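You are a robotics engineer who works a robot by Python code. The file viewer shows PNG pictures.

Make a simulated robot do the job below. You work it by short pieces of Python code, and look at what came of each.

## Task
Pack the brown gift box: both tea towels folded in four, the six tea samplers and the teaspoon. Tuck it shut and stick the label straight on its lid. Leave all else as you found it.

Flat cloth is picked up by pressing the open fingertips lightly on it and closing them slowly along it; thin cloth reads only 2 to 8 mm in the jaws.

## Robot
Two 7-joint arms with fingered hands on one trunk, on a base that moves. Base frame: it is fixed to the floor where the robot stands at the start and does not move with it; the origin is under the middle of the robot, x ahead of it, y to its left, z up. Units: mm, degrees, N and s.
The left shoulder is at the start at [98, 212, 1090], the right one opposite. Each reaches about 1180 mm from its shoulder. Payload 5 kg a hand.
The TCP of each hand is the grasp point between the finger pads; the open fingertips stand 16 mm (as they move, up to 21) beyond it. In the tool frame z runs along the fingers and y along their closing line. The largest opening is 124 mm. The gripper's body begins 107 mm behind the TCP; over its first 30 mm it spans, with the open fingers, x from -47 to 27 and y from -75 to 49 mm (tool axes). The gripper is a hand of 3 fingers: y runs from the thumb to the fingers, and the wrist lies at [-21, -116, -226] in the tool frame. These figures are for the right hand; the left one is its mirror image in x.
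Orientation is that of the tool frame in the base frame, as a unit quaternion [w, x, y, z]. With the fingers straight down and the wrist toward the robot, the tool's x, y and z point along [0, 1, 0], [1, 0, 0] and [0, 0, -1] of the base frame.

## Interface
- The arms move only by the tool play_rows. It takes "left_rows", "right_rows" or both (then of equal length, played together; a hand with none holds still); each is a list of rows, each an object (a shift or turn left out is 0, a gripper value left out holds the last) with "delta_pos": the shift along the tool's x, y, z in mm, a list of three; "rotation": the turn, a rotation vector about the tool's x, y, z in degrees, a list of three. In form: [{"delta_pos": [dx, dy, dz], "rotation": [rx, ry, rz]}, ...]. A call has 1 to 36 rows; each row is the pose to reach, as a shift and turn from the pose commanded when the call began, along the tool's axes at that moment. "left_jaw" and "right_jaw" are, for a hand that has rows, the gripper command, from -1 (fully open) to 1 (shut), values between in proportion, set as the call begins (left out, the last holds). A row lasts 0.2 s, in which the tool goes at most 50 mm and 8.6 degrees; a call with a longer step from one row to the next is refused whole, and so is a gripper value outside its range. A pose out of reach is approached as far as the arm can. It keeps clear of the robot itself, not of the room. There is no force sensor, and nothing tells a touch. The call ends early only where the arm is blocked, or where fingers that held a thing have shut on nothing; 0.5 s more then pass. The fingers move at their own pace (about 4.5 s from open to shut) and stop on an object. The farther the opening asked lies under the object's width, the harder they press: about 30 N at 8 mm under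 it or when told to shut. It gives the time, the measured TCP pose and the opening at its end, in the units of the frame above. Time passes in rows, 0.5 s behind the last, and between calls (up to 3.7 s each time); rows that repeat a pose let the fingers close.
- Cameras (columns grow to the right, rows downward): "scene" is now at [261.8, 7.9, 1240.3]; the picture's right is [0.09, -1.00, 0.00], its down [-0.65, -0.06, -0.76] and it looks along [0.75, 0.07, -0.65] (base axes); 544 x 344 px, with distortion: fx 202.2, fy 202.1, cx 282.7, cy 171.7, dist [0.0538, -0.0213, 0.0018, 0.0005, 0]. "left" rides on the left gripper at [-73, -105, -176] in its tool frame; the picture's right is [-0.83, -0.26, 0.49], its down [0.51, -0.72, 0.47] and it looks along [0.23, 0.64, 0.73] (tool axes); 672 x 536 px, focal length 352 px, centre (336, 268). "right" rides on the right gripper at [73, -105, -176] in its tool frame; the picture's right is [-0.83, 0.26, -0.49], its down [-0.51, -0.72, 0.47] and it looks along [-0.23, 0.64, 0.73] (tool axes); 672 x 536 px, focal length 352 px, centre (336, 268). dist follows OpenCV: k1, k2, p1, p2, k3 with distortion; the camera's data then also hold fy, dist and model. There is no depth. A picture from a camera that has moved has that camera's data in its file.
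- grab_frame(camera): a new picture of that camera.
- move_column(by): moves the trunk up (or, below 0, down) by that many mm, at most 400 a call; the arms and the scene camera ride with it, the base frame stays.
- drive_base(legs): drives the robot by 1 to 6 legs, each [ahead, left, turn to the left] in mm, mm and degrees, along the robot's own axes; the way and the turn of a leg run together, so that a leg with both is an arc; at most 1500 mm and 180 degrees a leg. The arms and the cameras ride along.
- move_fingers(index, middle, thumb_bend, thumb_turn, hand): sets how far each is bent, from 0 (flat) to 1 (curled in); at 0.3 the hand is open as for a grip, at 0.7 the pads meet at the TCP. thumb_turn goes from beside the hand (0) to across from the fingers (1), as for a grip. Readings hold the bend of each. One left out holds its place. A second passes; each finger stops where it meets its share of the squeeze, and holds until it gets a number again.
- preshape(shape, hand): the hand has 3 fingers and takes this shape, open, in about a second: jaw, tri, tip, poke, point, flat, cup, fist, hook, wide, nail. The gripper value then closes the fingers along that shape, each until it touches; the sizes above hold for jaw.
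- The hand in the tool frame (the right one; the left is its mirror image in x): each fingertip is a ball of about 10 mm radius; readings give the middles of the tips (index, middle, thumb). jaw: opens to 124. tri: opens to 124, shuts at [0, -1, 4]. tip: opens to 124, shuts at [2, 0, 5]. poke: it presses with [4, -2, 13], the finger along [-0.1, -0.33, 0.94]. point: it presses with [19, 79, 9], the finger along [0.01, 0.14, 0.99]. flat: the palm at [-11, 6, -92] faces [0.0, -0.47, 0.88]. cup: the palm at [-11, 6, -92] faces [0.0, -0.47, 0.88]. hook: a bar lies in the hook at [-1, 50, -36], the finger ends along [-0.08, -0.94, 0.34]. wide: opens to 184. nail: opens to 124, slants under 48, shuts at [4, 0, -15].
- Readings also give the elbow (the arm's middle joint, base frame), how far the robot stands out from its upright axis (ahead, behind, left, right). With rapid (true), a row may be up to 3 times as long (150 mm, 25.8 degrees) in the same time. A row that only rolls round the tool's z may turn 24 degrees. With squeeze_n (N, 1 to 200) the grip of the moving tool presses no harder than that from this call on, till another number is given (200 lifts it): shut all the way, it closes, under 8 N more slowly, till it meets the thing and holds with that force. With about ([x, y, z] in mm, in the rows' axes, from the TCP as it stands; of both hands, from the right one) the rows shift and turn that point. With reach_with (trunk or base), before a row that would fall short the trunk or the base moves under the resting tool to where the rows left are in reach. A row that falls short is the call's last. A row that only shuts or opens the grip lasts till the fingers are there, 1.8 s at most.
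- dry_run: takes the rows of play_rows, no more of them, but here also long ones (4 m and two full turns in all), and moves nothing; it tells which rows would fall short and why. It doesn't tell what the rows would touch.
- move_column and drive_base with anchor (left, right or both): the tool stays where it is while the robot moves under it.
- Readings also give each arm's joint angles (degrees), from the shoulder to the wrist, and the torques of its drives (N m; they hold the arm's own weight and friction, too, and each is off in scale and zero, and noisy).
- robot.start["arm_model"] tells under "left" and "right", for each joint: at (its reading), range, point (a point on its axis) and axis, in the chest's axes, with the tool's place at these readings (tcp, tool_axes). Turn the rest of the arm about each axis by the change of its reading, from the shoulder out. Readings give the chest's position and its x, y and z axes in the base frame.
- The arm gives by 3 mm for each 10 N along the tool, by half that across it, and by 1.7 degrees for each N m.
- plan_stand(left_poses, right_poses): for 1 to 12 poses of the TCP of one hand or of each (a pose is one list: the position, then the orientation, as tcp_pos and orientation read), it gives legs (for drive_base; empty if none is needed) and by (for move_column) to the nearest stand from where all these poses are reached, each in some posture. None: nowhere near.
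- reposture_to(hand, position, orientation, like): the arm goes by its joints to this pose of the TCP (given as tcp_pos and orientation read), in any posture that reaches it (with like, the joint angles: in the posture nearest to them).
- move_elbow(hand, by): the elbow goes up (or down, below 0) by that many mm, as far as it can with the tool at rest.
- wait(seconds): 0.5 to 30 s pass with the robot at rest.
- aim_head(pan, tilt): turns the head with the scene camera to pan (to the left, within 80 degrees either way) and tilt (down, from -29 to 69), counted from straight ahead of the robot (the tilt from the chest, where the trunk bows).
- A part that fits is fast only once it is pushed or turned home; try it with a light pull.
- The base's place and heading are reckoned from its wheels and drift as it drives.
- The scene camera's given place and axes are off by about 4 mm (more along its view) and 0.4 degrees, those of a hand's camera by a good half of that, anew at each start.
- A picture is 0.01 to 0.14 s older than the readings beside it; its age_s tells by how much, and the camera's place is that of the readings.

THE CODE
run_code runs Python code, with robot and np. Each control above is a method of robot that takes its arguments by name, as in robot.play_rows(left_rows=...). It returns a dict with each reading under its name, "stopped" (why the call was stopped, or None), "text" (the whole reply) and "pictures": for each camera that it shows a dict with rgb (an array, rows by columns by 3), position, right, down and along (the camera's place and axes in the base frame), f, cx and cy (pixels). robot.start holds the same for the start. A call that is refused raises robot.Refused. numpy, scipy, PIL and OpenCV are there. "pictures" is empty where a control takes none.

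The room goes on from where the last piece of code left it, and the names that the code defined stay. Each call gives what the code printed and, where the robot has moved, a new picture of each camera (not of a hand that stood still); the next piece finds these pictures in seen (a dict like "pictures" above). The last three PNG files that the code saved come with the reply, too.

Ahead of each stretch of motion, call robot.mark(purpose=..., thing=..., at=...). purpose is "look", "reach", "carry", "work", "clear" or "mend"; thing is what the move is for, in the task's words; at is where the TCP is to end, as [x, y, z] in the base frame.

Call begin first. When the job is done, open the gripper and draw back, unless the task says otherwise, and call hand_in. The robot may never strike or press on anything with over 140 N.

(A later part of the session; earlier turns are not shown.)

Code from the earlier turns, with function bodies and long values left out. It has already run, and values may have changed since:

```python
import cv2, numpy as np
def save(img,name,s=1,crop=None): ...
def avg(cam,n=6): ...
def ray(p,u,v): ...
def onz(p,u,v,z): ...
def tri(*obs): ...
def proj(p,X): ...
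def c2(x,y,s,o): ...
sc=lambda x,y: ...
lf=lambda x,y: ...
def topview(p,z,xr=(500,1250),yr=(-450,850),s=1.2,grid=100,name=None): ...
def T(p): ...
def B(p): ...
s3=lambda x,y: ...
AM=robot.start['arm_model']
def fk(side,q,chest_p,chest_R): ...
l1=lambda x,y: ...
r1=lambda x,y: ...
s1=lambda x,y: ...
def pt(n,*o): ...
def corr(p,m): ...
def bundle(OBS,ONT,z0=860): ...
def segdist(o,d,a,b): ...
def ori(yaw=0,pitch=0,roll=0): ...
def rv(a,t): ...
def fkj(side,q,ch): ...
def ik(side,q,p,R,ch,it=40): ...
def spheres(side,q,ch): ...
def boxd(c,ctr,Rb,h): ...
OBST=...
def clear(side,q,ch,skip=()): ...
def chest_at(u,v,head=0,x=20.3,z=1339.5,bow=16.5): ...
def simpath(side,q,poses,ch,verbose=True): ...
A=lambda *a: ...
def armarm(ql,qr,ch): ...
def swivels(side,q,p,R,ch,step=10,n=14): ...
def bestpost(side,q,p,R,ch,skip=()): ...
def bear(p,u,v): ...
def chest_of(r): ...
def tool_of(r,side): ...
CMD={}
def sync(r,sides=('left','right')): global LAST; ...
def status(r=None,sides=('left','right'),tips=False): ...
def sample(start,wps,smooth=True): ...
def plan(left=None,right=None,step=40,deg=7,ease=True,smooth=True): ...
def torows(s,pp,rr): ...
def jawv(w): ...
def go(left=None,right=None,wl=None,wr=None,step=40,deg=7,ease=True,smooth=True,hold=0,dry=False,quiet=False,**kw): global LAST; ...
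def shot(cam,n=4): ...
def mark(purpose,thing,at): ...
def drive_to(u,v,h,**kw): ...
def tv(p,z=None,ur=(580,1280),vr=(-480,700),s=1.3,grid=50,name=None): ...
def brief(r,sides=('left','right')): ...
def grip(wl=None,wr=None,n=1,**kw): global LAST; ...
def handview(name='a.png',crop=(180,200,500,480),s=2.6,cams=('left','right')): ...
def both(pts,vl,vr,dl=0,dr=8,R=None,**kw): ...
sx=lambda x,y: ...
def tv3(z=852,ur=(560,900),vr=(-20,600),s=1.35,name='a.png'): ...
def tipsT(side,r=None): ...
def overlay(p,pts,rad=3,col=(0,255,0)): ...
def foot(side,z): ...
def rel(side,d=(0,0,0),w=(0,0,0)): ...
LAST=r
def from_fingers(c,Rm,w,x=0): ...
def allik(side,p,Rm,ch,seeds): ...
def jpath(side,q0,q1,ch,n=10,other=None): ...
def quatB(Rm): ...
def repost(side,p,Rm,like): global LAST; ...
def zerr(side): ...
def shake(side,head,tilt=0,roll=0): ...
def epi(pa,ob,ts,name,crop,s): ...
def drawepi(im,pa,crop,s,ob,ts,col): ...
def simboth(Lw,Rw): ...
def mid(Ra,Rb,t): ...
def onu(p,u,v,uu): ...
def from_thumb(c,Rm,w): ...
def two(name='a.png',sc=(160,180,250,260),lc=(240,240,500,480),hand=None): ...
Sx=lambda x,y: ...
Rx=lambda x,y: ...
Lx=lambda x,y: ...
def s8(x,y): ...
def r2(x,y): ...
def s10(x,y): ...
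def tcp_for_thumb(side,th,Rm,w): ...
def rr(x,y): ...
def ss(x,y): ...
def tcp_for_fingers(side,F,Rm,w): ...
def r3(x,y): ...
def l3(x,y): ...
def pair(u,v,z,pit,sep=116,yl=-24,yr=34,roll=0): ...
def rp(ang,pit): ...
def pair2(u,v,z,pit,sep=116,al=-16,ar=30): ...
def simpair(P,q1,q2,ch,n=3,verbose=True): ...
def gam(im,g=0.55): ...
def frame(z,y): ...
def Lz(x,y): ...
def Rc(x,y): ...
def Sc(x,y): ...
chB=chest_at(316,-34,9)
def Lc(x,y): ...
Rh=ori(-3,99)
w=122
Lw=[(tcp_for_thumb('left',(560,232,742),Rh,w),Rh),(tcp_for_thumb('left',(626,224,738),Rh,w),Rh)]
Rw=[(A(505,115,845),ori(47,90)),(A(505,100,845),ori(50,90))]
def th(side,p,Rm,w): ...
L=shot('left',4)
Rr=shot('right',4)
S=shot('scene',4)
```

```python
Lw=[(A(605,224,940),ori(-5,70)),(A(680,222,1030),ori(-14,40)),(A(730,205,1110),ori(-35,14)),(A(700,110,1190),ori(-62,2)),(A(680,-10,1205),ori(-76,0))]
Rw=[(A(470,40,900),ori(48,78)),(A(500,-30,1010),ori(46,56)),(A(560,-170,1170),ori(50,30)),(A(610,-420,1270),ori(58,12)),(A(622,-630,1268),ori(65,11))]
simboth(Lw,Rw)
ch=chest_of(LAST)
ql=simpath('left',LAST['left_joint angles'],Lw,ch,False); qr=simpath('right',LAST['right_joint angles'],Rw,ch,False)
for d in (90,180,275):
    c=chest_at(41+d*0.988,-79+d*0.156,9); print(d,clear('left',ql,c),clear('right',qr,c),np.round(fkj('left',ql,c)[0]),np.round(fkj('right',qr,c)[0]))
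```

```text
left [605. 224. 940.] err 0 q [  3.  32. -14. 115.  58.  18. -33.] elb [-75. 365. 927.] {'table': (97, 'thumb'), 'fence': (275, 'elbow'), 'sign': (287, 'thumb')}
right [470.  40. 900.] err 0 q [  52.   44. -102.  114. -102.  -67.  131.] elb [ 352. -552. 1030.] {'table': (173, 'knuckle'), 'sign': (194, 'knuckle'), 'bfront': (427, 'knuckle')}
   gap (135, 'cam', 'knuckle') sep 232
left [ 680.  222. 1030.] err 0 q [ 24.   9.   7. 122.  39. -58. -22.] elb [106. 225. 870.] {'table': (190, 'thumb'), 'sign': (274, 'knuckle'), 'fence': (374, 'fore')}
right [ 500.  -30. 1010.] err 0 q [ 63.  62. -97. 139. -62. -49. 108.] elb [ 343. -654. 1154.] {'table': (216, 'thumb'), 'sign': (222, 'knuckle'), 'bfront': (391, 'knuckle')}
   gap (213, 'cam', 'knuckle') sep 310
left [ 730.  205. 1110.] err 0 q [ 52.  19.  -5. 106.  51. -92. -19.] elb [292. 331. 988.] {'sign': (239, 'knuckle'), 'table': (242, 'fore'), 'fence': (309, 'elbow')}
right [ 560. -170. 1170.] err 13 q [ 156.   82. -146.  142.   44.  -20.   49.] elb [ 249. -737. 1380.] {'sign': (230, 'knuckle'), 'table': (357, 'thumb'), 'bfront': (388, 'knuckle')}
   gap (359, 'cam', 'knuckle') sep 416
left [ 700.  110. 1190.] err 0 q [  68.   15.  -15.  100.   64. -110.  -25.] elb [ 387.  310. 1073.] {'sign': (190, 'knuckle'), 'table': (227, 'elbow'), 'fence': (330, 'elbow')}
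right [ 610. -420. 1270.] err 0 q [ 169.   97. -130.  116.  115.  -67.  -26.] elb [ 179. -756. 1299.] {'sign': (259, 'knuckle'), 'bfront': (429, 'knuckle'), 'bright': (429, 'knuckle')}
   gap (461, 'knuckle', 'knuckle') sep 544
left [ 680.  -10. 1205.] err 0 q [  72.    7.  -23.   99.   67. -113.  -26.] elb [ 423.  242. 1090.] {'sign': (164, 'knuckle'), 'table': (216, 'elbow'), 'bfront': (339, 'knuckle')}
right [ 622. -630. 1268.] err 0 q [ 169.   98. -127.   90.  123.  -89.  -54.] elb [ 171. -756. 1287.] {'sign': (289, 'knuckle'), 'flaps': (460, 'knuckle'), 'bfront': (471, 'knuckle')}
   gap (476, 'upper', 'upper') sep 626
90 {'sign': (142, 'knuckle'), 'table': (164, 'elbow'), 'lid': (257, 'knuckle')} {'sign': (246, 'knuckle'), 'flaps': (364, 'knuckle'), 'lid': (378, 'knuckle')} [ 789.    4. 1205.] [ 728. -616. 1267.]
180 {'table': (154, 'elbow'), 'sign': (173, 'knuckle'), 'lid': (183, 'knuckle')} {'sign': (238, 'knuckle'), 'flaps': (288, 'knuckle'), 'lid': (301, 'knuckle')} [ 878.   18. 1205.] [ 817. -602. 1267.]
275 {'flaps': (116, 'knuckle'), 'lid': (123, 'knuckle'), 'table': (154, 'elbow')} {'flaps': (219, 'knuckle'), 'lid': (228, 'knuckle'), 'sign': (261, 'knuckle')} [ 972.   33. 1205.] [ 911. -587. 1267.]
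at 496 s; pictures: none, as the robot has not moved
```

```python
print(AM['left']['range'],AM['right']['range'])
Rw=[(A(470,50,870),ori(48,86)),(A(420,-30,895),ori(45,78)),(A(365,-120,915),ori(40,70)),(A(320,-210,925),ori(35,64)),(A(295,-270,925),ori(30,62))]
Lw=[(A(605,224,940),ori(-5,70)),(A(680,222,1030),ori(-14,40)),(A(725,205,1110),ori(-35,16)),(A(705,130,1180),ori(-58,8)),(A(680,30,1200),ori(-72,6))]
simboth(Lw,Rw)
qr=simpath('right',LAST['right_joint angles'],Rw,ch,False); print(clear('right',qr,chB))
print({k:v for k,v in LAST.items() if 'stand' in k or 'out' in k})
```

```text
[[-66.0, 170.0], [-23.0, 147.0], [-147.0, 147.0], [2.0, 144.0], [-164.0, 164.0], [-115.0, 115.0], [-172.0, 172.0]] [[-66.0, 170.0], [-23.0, 147.0], [-147.0, 147.0], [2.0, 144.0], [-164.0, 164.0], [-115.0, 115.0], [-172.0, 172.0]]
left [605. 224. 940.] err 0 q [  3.  32. -14. 115.  58.  18. -33.] elb [-75. 365. 927.] {'table': (97, 'thumb'), 'fence': (275, 'elbow'), 'sign': (287, 'thumb')}
right [470.  50. 870.] err 0 q [  51.   38. -103.  103. -111.  -76.  137.] elb [ 352. -515. 1001.] {'table': (162, 'knuckle'), 'sign': (186, 'knuckle'), 'bfront': (431, 'knuckle')}
   gap (125, 'cam', 'knuckle') sep 231
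left [ 680.  222. 1030.] err 0 q [ 24.   9.   7. 122.  39. -58. -22.] elb [106. 225. 870.] {'table': (190, 'thumb'), 'sign': (274, 'knuckle'), 'fence': (374, 'fore')}
right [420. -30. 895.] err 0 q [  48.   50. -105.  118. -107.  -73.  129.] elb [ 314. -600. 1047.] {'table': (220, 'knuckle'), 'sign': (241, 'knuckle'), 'bfront': (473, 'knuckle')}
   gap (253, 'elbow', 'cam') sep 386
left [ 725.  205. 1110.] err 0 q [ 51.  19.  -4. 108.  52. -90. -19.] elb [282. 331. 981.] {'sign': (243, 'knuckle'), 'table': (244, 'fore'), 'fence': (309, 'elbow')}
right [ 365. -120.  915.] err 0 q [  44.   63. -108.  129. -106.  -74.  124.] elb [ 263. -673. 1107.] {'table': (282, 'knuckle'), 'sign': (302, 'knuckle'), 'bfront': (527, 'knuckle')}
   gap (377, 'upper', 'knuckle') sep 523
left [ 705.  130. 1180.] err 0 q [  64.   17.  -12.  102.   65. -105.  -25.] elb [ 363.  321. 1050.] {'sign': (204, 'knuckle'), 'table': (229, 'elbow'), 'fence': (319, 'elbow')}
right [ 320. -210.  925.] err 0 q [  39.   74. -113.  134. -109.  -79.  125.] elb [ 217. -722. 1177.] {'table': (330, 'knuckle'), 'sign': (350, 'knuckle'), 'bfront': (572, 'knuckle')}
   gap (435, 'upper', 'knuckle') sep 573
left [ 680.   30. 1200.] err 0 q [  68.   10.  -18.  102.   69. -109.  -26.] elb [ 399.  271. 1067.] {'sign': (171, 'knuckle'), 'table': (214, 'elbow'), 'bfront': (349, 'knuckle')}
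right [ 295. -270.  925.] err 0 q [  36.   79. -115.  134. -111.  -85.  127.] elb [ 195. -738. 1212.] {'table': (355, 'knuckle'), 'sign': (376, 'knuckle'), 'bfront': (598, 'knuckle')}
   gap (460, 'upper', 'knuckle') sep 560
{'table': (100, 'thumb'), 'sign': (114, 'knuckle'), 'bfront': (305, 'knuckle')}
{"left joints allow a turn about the tool's z of": [300.0, -150.0], 'stands out': [620.0, 260.0, 560.0, 510.0]}
at 496 s; pictures: none, as the robot has not moved
```

```python
Rw=[(A(480,65,862),ori(48,87)),(A(445,10,885),ori(46,82)),(A(400,-60,902),ori(43,76)),(A(355,-140,916),ori(39,69)),(A(318,-212,925),ori(35,64))]
Lw=[(A(600,224,935),ori(-5,72)),(A(675,222,1020),ori(-14,42)),(A(735,208,1095),ori(-35,16)),(A(715,140,1170),ori(-58,8)),(A(685,45,1200),ori(-72,5))]
mark('carry','red tea towel',Lw[-1][0])
go(left=Lw,right=Rw,step=24,deg=6)
L=shot('left',3); S=shot('scene',3)
save(S['rgb'],'s.png',2.4); save(L['rgb'],'l.png',1.6)
```

```text
t 502.1 stopped None base [39.7, -76.8, 20.9] chest [  41.   -79.5 1339.7]
left tcp [ 684.1   43.8 1201. ] err [-0.9 -1.2  1. ] [0.  0.1 0.1] w 0.0 elb [ 392.   341.7 1105. ] q [  72.   20.  -27.  100.   77. -100.  -24.] {'sign': (173, 'knuckle'), 'fence': (299, 'elbow'), 'bfront': (351, 'knuckle')}
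right tcp [ 317.8 -212.3  926.2] err [-0.2 -0.3  1.2] [0.  0.1 0.1] w 26.9 elb [ 216.3 -723.5 1179.9] q [  39.   74. -113.  134. -109.  -79.  125.] {'sign': (352, 'knuckle'), 'bfront': (574, 'knuckle'), 'bleft': (590, 'knuckle')}
at 503 s; pictures: scene, right, left, s.png, l.png
```

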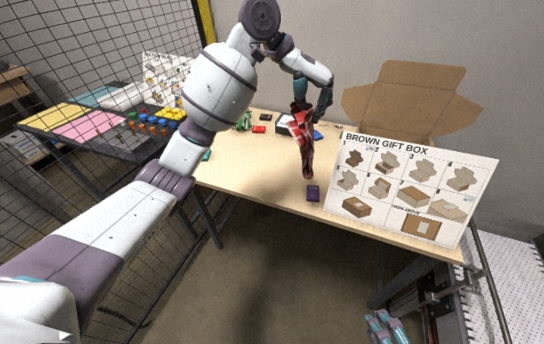

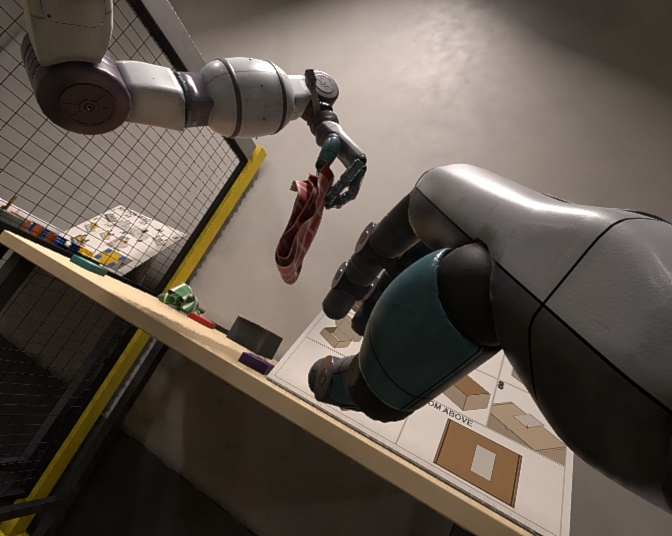

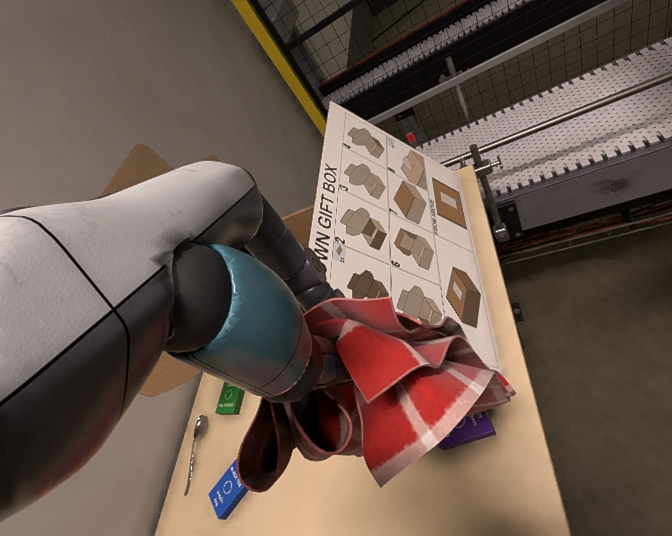

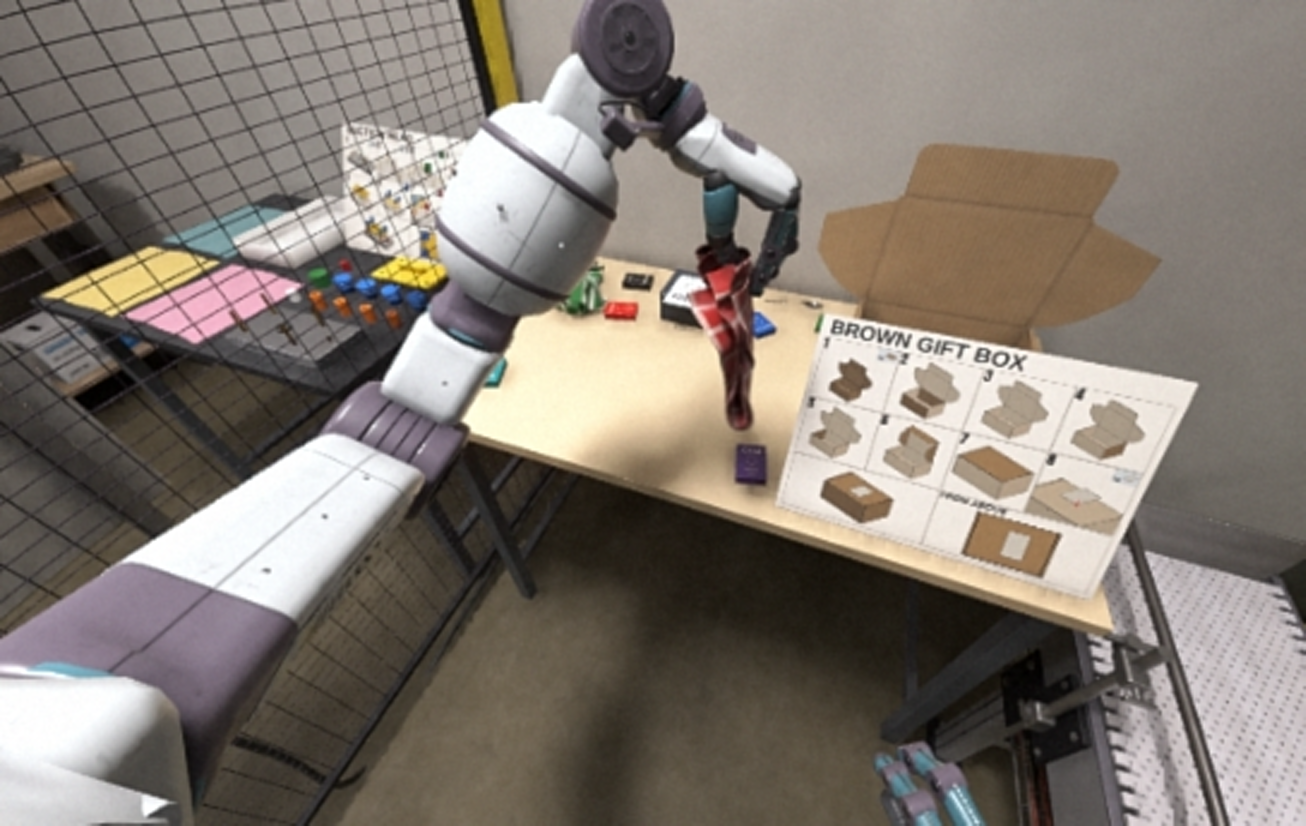

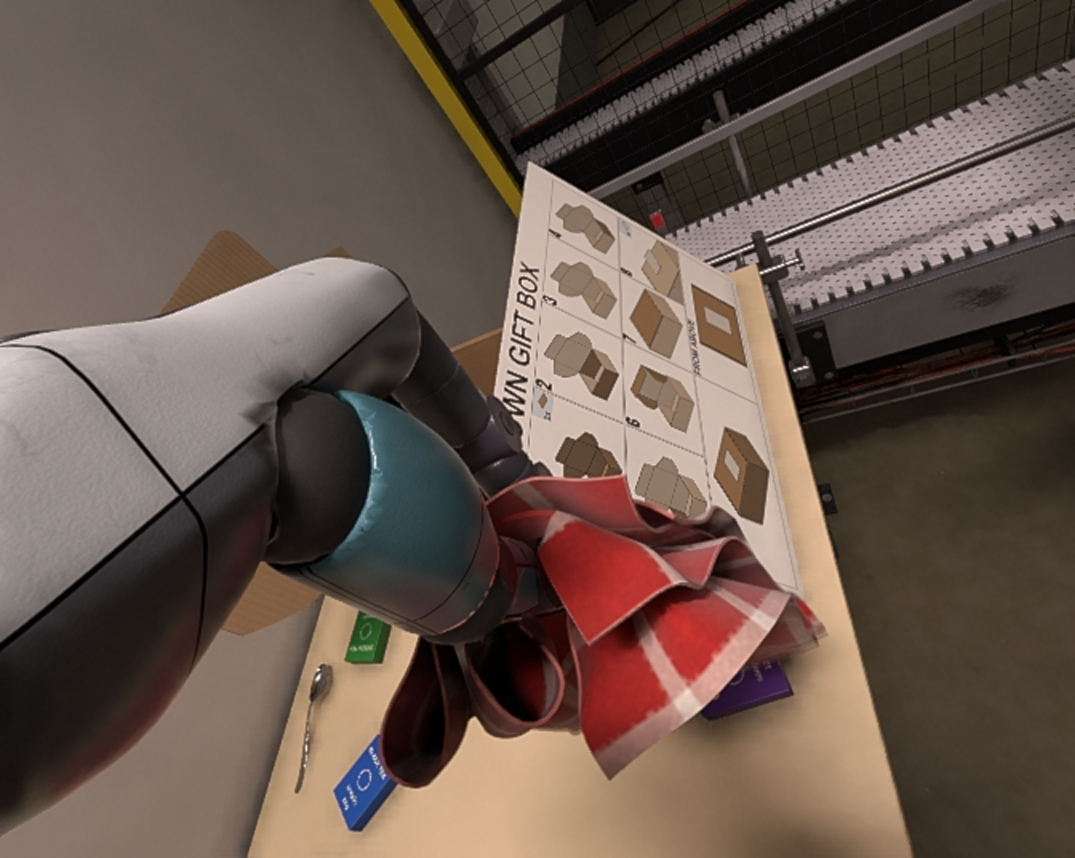

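```python
mark('carry','red tea towel',(957,88,1200))
r=robot.drive_base(legs=[[275,0,0]]); LAST=r; sync(r); status(r)
ch=chest_of(LAST)
for q0 in (LAST['left_joint angles'],[88,40,-58,110,90,-70,-10]):
    q,e=ik('left',q0,*CMD['left'],ch)
    simpath('left',q,[(A(965,-50,1205),ori(-84,2)),(A(970,-160,1195),ori(-90,0)),(A(970,-165,1060),ori(-90,0)),(A(970,-235,960),ori(-90,-8)),(A(970,-305,890),ori(-90,-15))],ch); print()
S=shot('scene',4); save(S['rgb'],'s.png',2.4)
```

```text
t 505.9 stopped None base [296.8, 21.0, 20.6] chest [ 312.9  -33.6 1339.9]
left tcp [ 956.3   87.5 1201.4] err [0. 0. 0.] [0. 0. 0.] w 0.0 elb [ 665.9  387.2 1105.1] q [  72.   20.  -27.  101.   77. -100.  -24.] {'flaps': (143, 'knuckle'), 'lid': (184, 'knuckle'), 'sign': (243, 'knuckle')}
right tcp [ 589.2 -167.3  926.4] err [0. 0. 0.] [0. 0. 0.] w 26.9 elb [ 485.9 -677.5 1179.9] q [  39.   74. -113.  134. -109.  -79.  125.] {'sign': (112, 'thumb'), 'bfront': (303, 'knuckle'), 'bleft': (316, 'knuckle')}
left [ 965.  -50. 1205.] err 0 q [  78.    8.  -36.   92.   76. -101.  -27.] elb [ 720.  292. 1135.] {'lid': (80, 'knuckle'), 'flaps': (123, 'knuckle'), 'table': (200, 'elbow')}
left [ 970. -160. 1195.] err 0 q [ 82.  -2. -42.  84.  73. -99. -30.] elb [ 743.  212. 1158.] {'lid': (66, 'knuckle'), 'flaps': (113, 'knuckle'), 'sign': (165, 'fore')}
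left [ 970. -165. 1060.] err 0 q [ 72.   1. -46.  84.  68. -91. -36.] elb [ 706.  223. 1085.] {'lid': (44, 'wrist'), 'flaps': (53, 'palm'), 'sign': (92, 'fore')}
left [ 970. -235.  960.] err 0 q [ 71.  -6. -55.  74.  60. -87. -37.] elb [ 703.  161. 1077.] {'sign': (22, 'fore'), 'lid': (32, 'fore'), 'flaps': (35, 'fore')}
left [ 970. -305.  890.] err 0 q [ 72. -16. -61.  58.  55. -82. -38.] elb [ 701.   80. 1092.] {'sign': (-14, 'fore'), 'bright': (11, 'knuckle'), 'flaps': (30, 'fore')}

left [ 965.  -50. 1205.] err 0 q [ 95.  22. -62.  92.  96. -78. -26.] elb [ 719.  396. 1258.] {'lid': (80, 'knuckle'), 'flaps': (123, 'knuckle'), 'sign': (221, 'knuckle')}
left [ 970. -160. 1195.] err 0 q [ 97.  10. -66.  84.  95. -78. -28.] elb [ 758.  301. 1269.] {'lid': (66, 'knuckle'), 'flaps': (113, 'knuckle'), 'sign': (215, 'knuckle')}
left [ 970. -165. 1060.] err 0 q [ 88.  11. -71.  84.  89. -71. -32.] elb [ 740.  305. 1197.] {'lid': (44, 'wrist'), 'flaps': (53, 'palm'), 'sign': (138, 'cam')}
left [ 970. -235.  960.] err 0 q [ 86.   0. -78.  74.  82. -69. -31.] elb [ 750.  219. 1177.] {'lid': (32, 'fore'), 'flaps': (35, 'fore'), 'sign': (69, 'fore')}
left [ 970. -305.  890.] err 0 q [ 85. -12. -84.  58.  78. -69. -32.] elb [ 744.  115. 1170.] {'bright': (11, 'knuckle'), 'sign': (26, 'fore'), 'flaps': (30, 'fore')}
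at 507 s; pictures: scene, right, left, s.png
```

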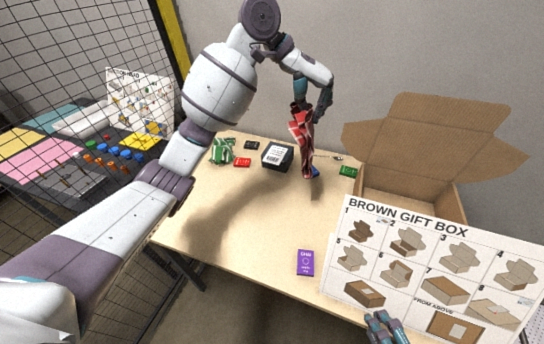

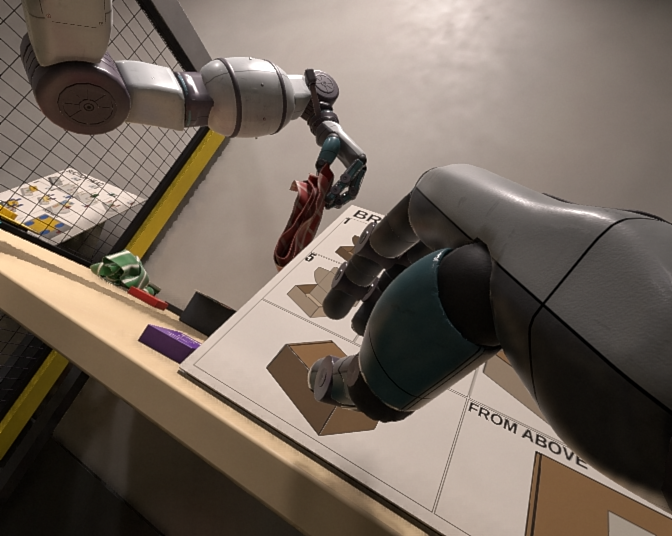

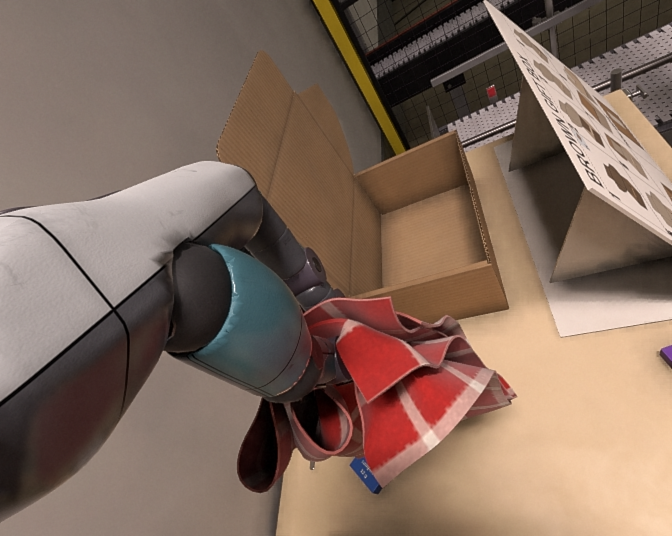

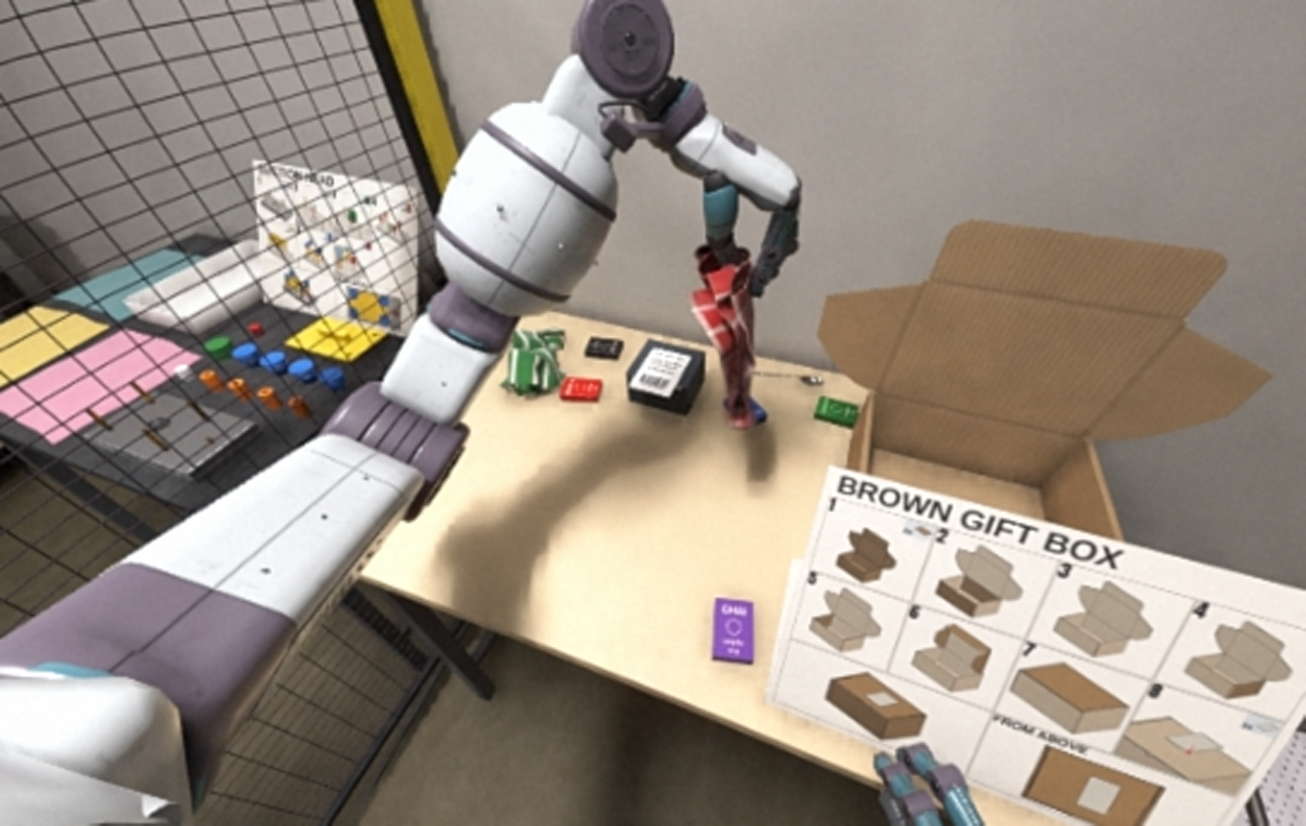

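```python
L=shot('left',5); Rr=shot('right',4); S=shot('scene',6)
def tp_(p,x,y,z): return np.round(T(onz(p,x,y,z)))
save(L['rgb'],'l.png',3.5,(300,100,600,440)); save(Rr['rgb'],'r.png',6,(250,120,400,290)); save(S['rgb'],'s.png',7,(330,130,490,250))
```

```text
at 507 s; pictures: l.png, r.png, s.png
```

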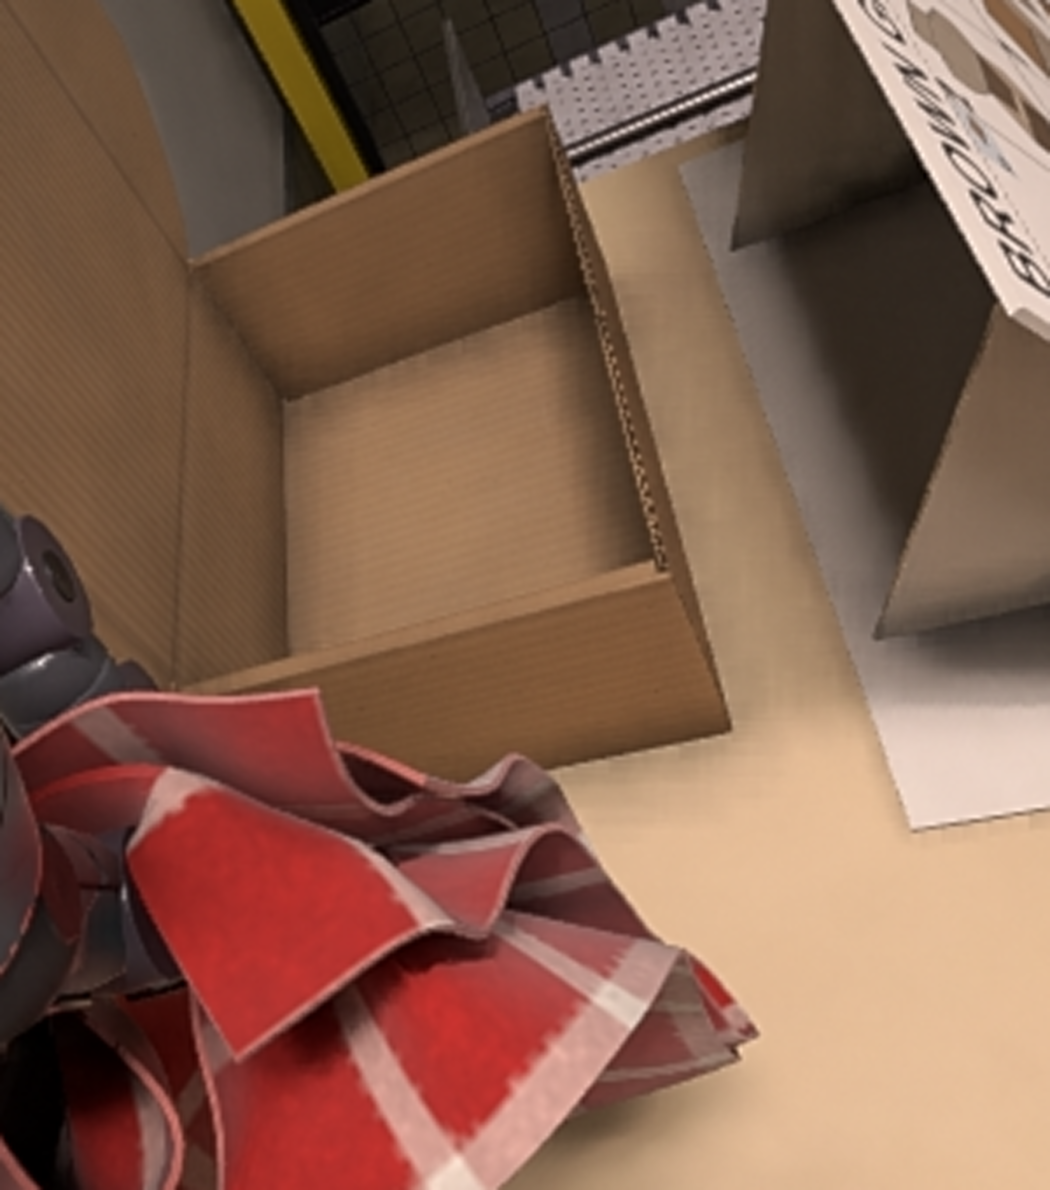

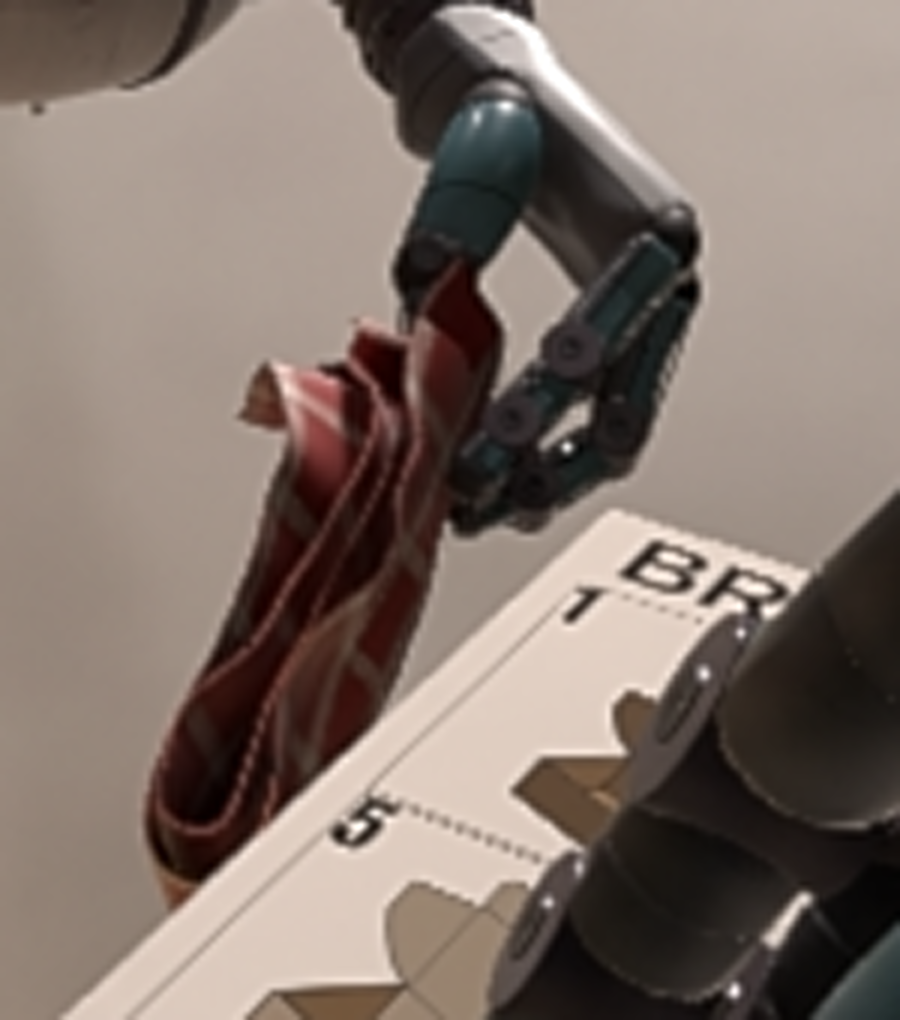

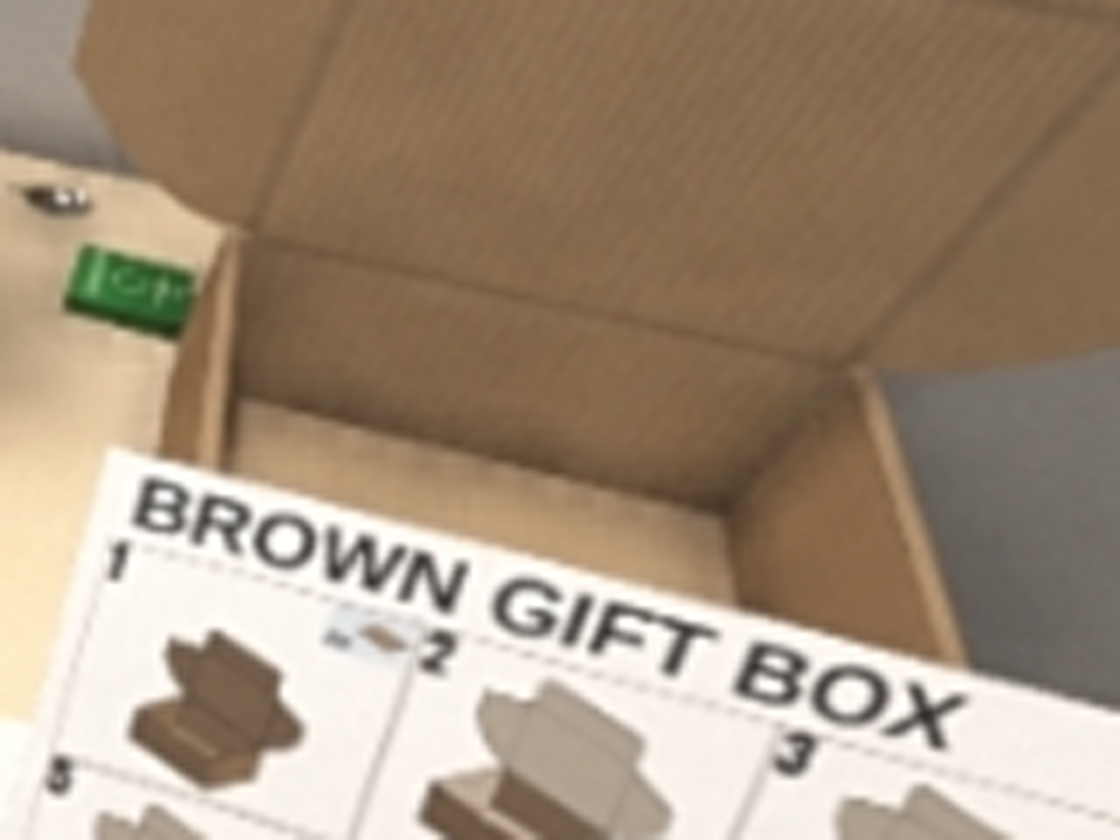

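```python
import inspect
status(LAST)
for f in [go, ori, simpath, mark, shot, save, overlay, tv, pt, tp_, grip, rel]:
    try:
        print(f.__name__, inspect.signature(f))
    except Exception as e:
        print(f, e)
L=shot('left',1) if False else L
print(type(L), L.keys())
```

```text
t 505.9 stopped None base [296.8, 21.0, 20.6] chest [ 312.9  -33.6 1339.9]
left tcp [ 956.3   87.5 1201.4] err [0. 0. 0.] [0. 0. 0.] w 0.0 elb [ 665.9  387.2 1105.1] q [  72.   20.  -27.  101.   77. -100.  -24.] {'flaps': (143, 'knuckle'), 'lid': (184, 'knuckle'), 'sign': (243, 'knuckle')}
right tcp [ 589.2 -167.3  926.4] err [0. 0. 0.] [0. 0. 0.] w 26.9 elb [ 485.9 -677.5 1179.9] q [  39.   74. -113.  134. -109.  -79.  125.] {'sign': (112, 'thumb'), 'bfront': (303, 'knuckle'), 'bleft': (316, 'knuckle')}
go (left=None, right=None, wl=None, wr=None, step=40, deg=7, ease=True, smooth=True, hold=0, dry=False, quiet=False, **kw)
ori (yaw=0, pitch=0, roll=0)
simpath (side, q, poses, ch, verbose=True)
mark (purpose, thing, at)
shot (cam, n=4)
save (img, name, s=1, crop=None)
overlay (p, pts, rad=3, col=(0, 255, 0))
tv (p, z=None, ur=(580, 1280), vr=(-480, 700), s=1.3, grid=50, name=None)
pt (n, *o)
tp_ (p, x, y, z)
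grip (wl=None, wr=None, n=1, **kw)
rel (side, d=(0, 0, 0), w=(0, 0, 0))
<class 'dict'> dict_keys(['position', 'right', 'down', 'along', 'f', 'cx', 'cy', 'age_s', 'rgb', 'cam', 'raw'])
at 507 s; pictures: none, as the robot has not moved
```

```python
rim=np.array([(874,-105,975),(874,-401,975),(1074,-401,975),(1074,-105,975),(874,-105,850),(874,-401,850),(1074,-105,1172),(1074,-401,1172)],float)
print(proj(L,B(rim)))
print(proj(S,B(rim)))
save(L['rgb'],'l.png',2)
save(S['rgb'],'s.png',2.5)
save(Rr['rgb'],'r.png',2)
for n,(x,y) in dict(fl=(668,575),fr=(545,107),br=(195,265),bl=(180,688)).items():
    print(n, tp_(L,300+x/3.5,100+y/3.5,975))
print(tp_(L,300+730/3.5,100+730/3.5,850))
```

```text
[[492.1 258.9]
 [455.2 126.2]
 [354.9 171.5]
 [351.9 297.4]
 [510.4 305.1]
 [473.3 176.6]
 [266.7 213.8]
 [296.7  84.7]]
[[358.5 206.7]
 [472.7 237.7]
 [455.1 185. ]
 [362.6 164.9]
 [349.  227.2]
 [446.3 256.5]
 [381.4 118.1]
 [499.9 136.9]]
fl [877. -98. 975.]
fr [ 875. -388.  975.]
br [1072. -387.  975.]
bl [1075. -107.  975.]
[ 878. -100.  850.]
at 507 s; pictures: l.png, s.png, r.png
```

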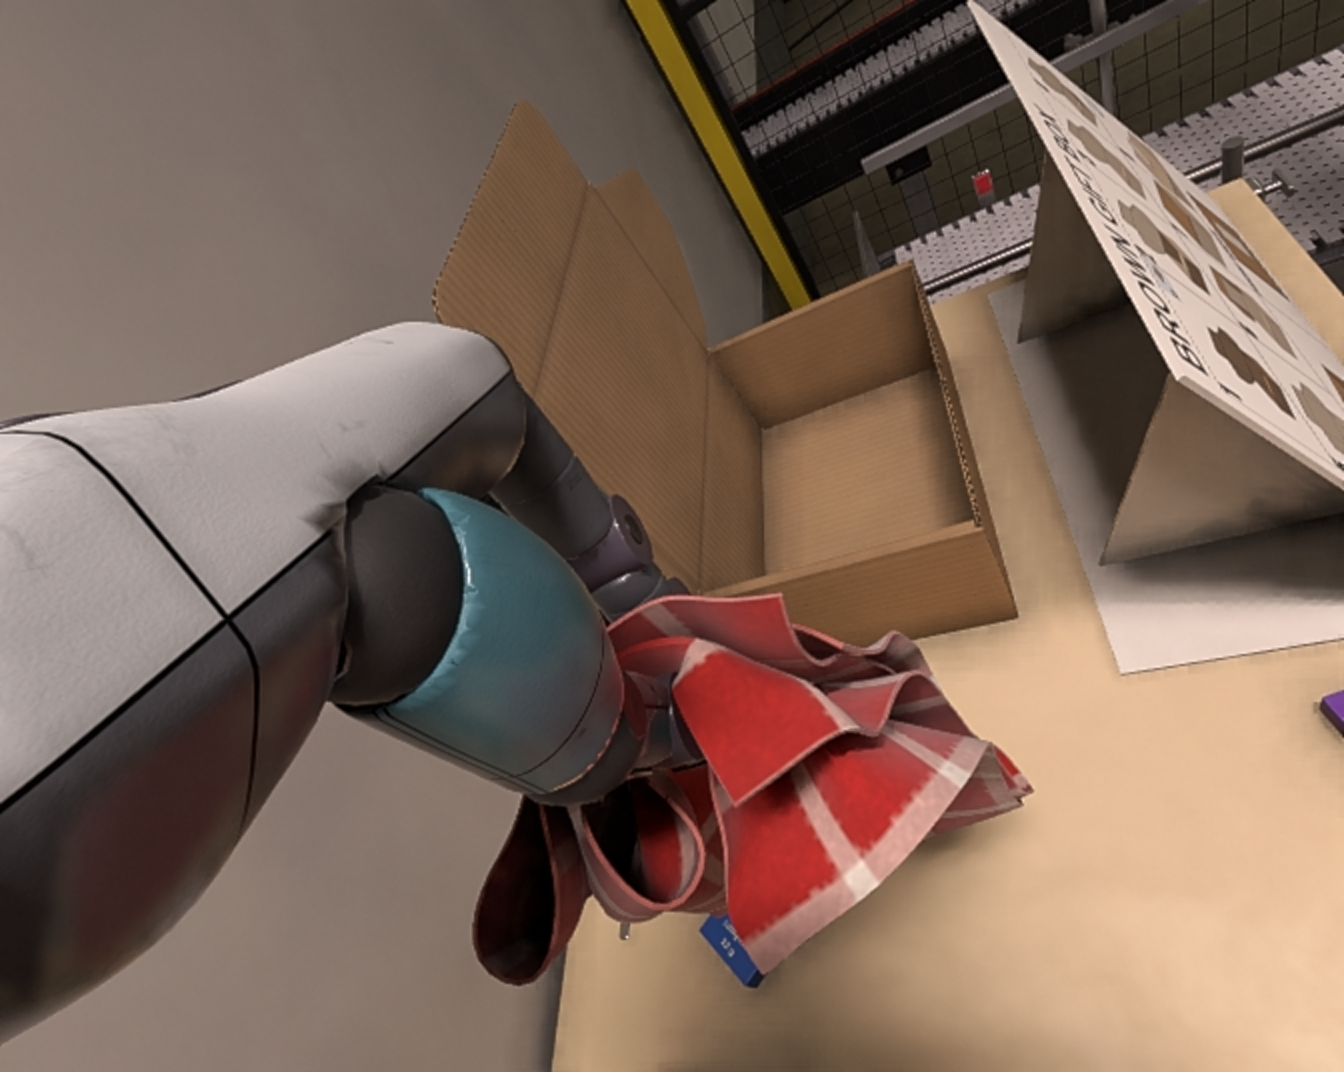

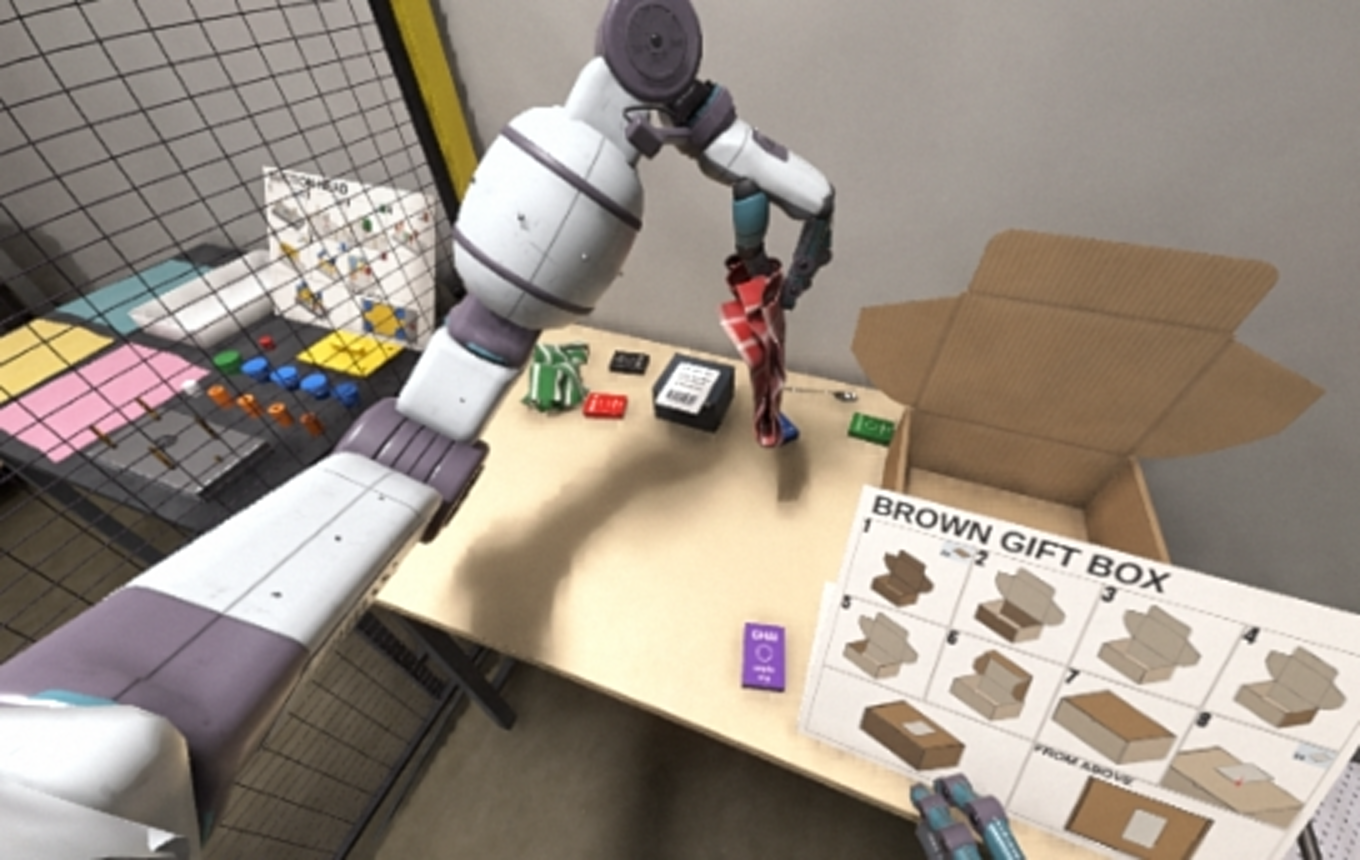

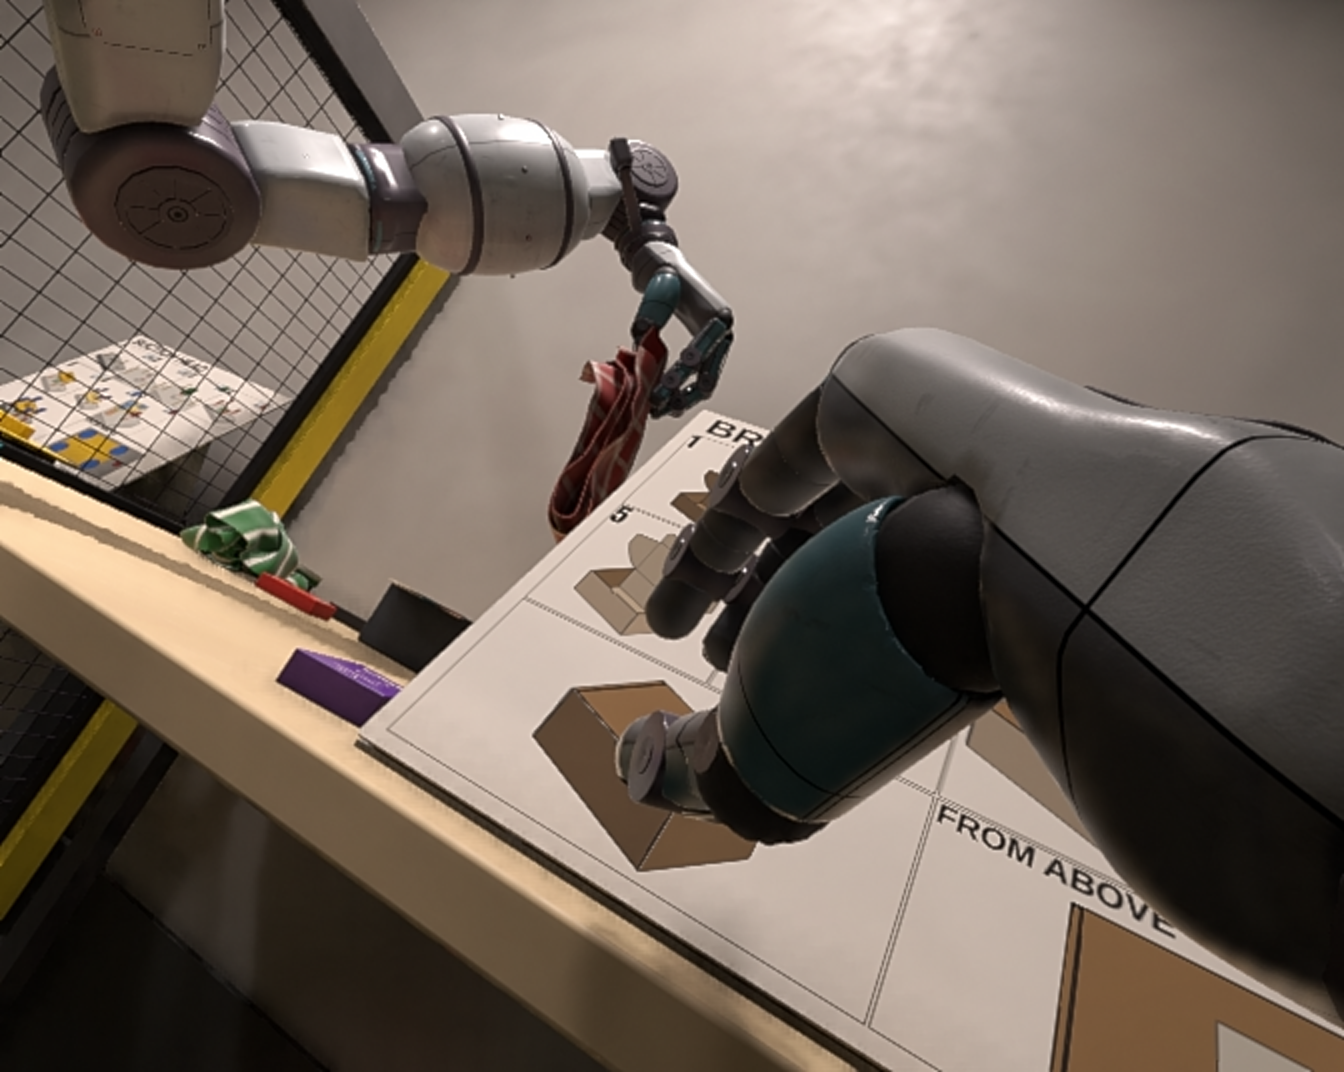

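```python
for k,(c,Rb,h) in OBST.items(): print(k,np.round(c),np.round(h))
for k in ['bfront','bleft','bright','lid','flaps']:
    if k in OBST:
        c,Rb,h=OBST[k]; OBST[k]=(c+np.array([1,5,0]),Rb,h)
mark('carry','red tea towel into the gift box',(972,-300,890))
r=robot.move_elbow(hand='left',by=185); LAST=r; status(r)
print([k for k in r.keys()])
```

```text
sign [ 710. -260.  986.] [152. 212.   4.]
fence [500. 780. 750.] [1500   55  770]
wall [1340.    0. 1000.] [  50 2000 1500]
table [930.  80. 835.] [325 570  15]
disp [1088.  239.  890.] [65 58 42]
lid [1075. -254. 1055.] [  4 140 205]
flaps [1073. -254. 1075.] [  4 250  95]
bfront [ 875. -254.  912.] [  2 150  63]
bleft [ 975. -109.  912.] [102   5  63]
bright [ 975. -399.  912.] [102   5  63]
t 509.1 stopped None base [296.9, 21.0, 20.6] chest [ 313.8  -33.1 1339.7]
left tcp [ 956.7   87.5 1201. ] err [ 0.3  0.  -0.4] [-0.   0.2 -0.3] w 0.0 elb [ 634.  519. 1287.] q [ 98.  40. -68. 101. 102. -69. -24.] {'fence': (121, 'elbow'), 'flaps': (140, 'knuckle'), 'lid': (179, 'knuckle')}
right tcp [ 589.7 -167.2  926.1] err [ 0.5  0.1 -0.3] [0. 0. 0.] w 26.9 elb [ 485.9 -677.5 1179.9] q [  39.   74. -113.  134. -109.  -79.  125.] {'sign': (111, 'knuckle'), 'bfront': (303, 'knuckle'), 'bleft': (317, 'knuckle')}
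['stopped', 'text', 't', 'left_tcp_pos', 'left_orientation', 'left_gripper_width', 'left_shape', 'left_bend', 'left_fingertips', 'left_joint angles', 'left_joint torques', 'left_elbow', 'right_tcp_pos', 'right_orientation', 'right_gripper_width', 'right_shape', 'right_bend', 'right_fingertips', 'right_joint angles', 'right_joint torques', 'right_elbow', 'trunk travel left (down, up)', 'robot x, y, heading', 'stands out', 'chest position', 'chest axes', 'head pan, tilt', 'pictures']
at 509 s; pictures: scene
```

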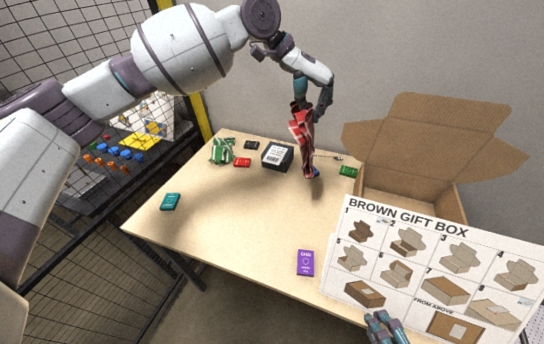

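```python
ch=chest_of(LAST); qL=np.array(LAST['left_joint angles'])
P=[((965,-50,1205),ori(-84,2)),((970,-172,1190),ori(-90,0)),((970,-178,1060),ori(-90,0)),((970,-238,960),ori(-90,-8)),((970,-298,890),ori(-90,-15))]
P=[(np.array(p,float),R) for p,R in P]
simpath('left',qL,P,ch)
S=shot('scene'); 
save(S['rgb'],'s.png',5,crop=(260,60,400,200))
```

```text
left [ 965.  -50. 1205.] err 0 q [101.  24. -71.  93. 102. -72. -27.] elb [ 716.  413. 1300.] {'lid': (79, 'knuckle'), 'flaps': (123, 'knuckle'), 'sign': (221, 'knuckle')}
left [ 970. -172. 1190.] err 0 q [102.  10. -74.  83. 101. -72. -28.] elb [ 761.  306. 1307.] {'lid': (66, 'palm'), 'flaps': (110, 'knuckle'), 'sign': (212, 'knuckle')}
left [ 970. -178. 1060.] err 0 q [ 94.  11. -79.  83.  95. -65. -31.] elb [ 751.  307. 1237.] {'lid': (40, 'wrist'), 'flaps': (54, 'palm'), 'sign': (138, 'cam')}
left [ 970. -238.  960.] err 0 q [ 92.   1. -86.  74.  89. -64. -30.] elb [ 761.  224. 1214.] {'lid': (33, 'fore'), 'flaps': (36, 'fore'), 'sign': (83, 'fore')}
left [ 970. -298.  890.] err 0 q [ 90. -11. -91.  59.  86. -64. -31.] elb [ 756.  126. 1198.] {'bright': (13, 'knuckle'), 'flaps': (31, 'fore'), 'lid': (33, 'fore')}
at 510 s; pictures: s.png
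```

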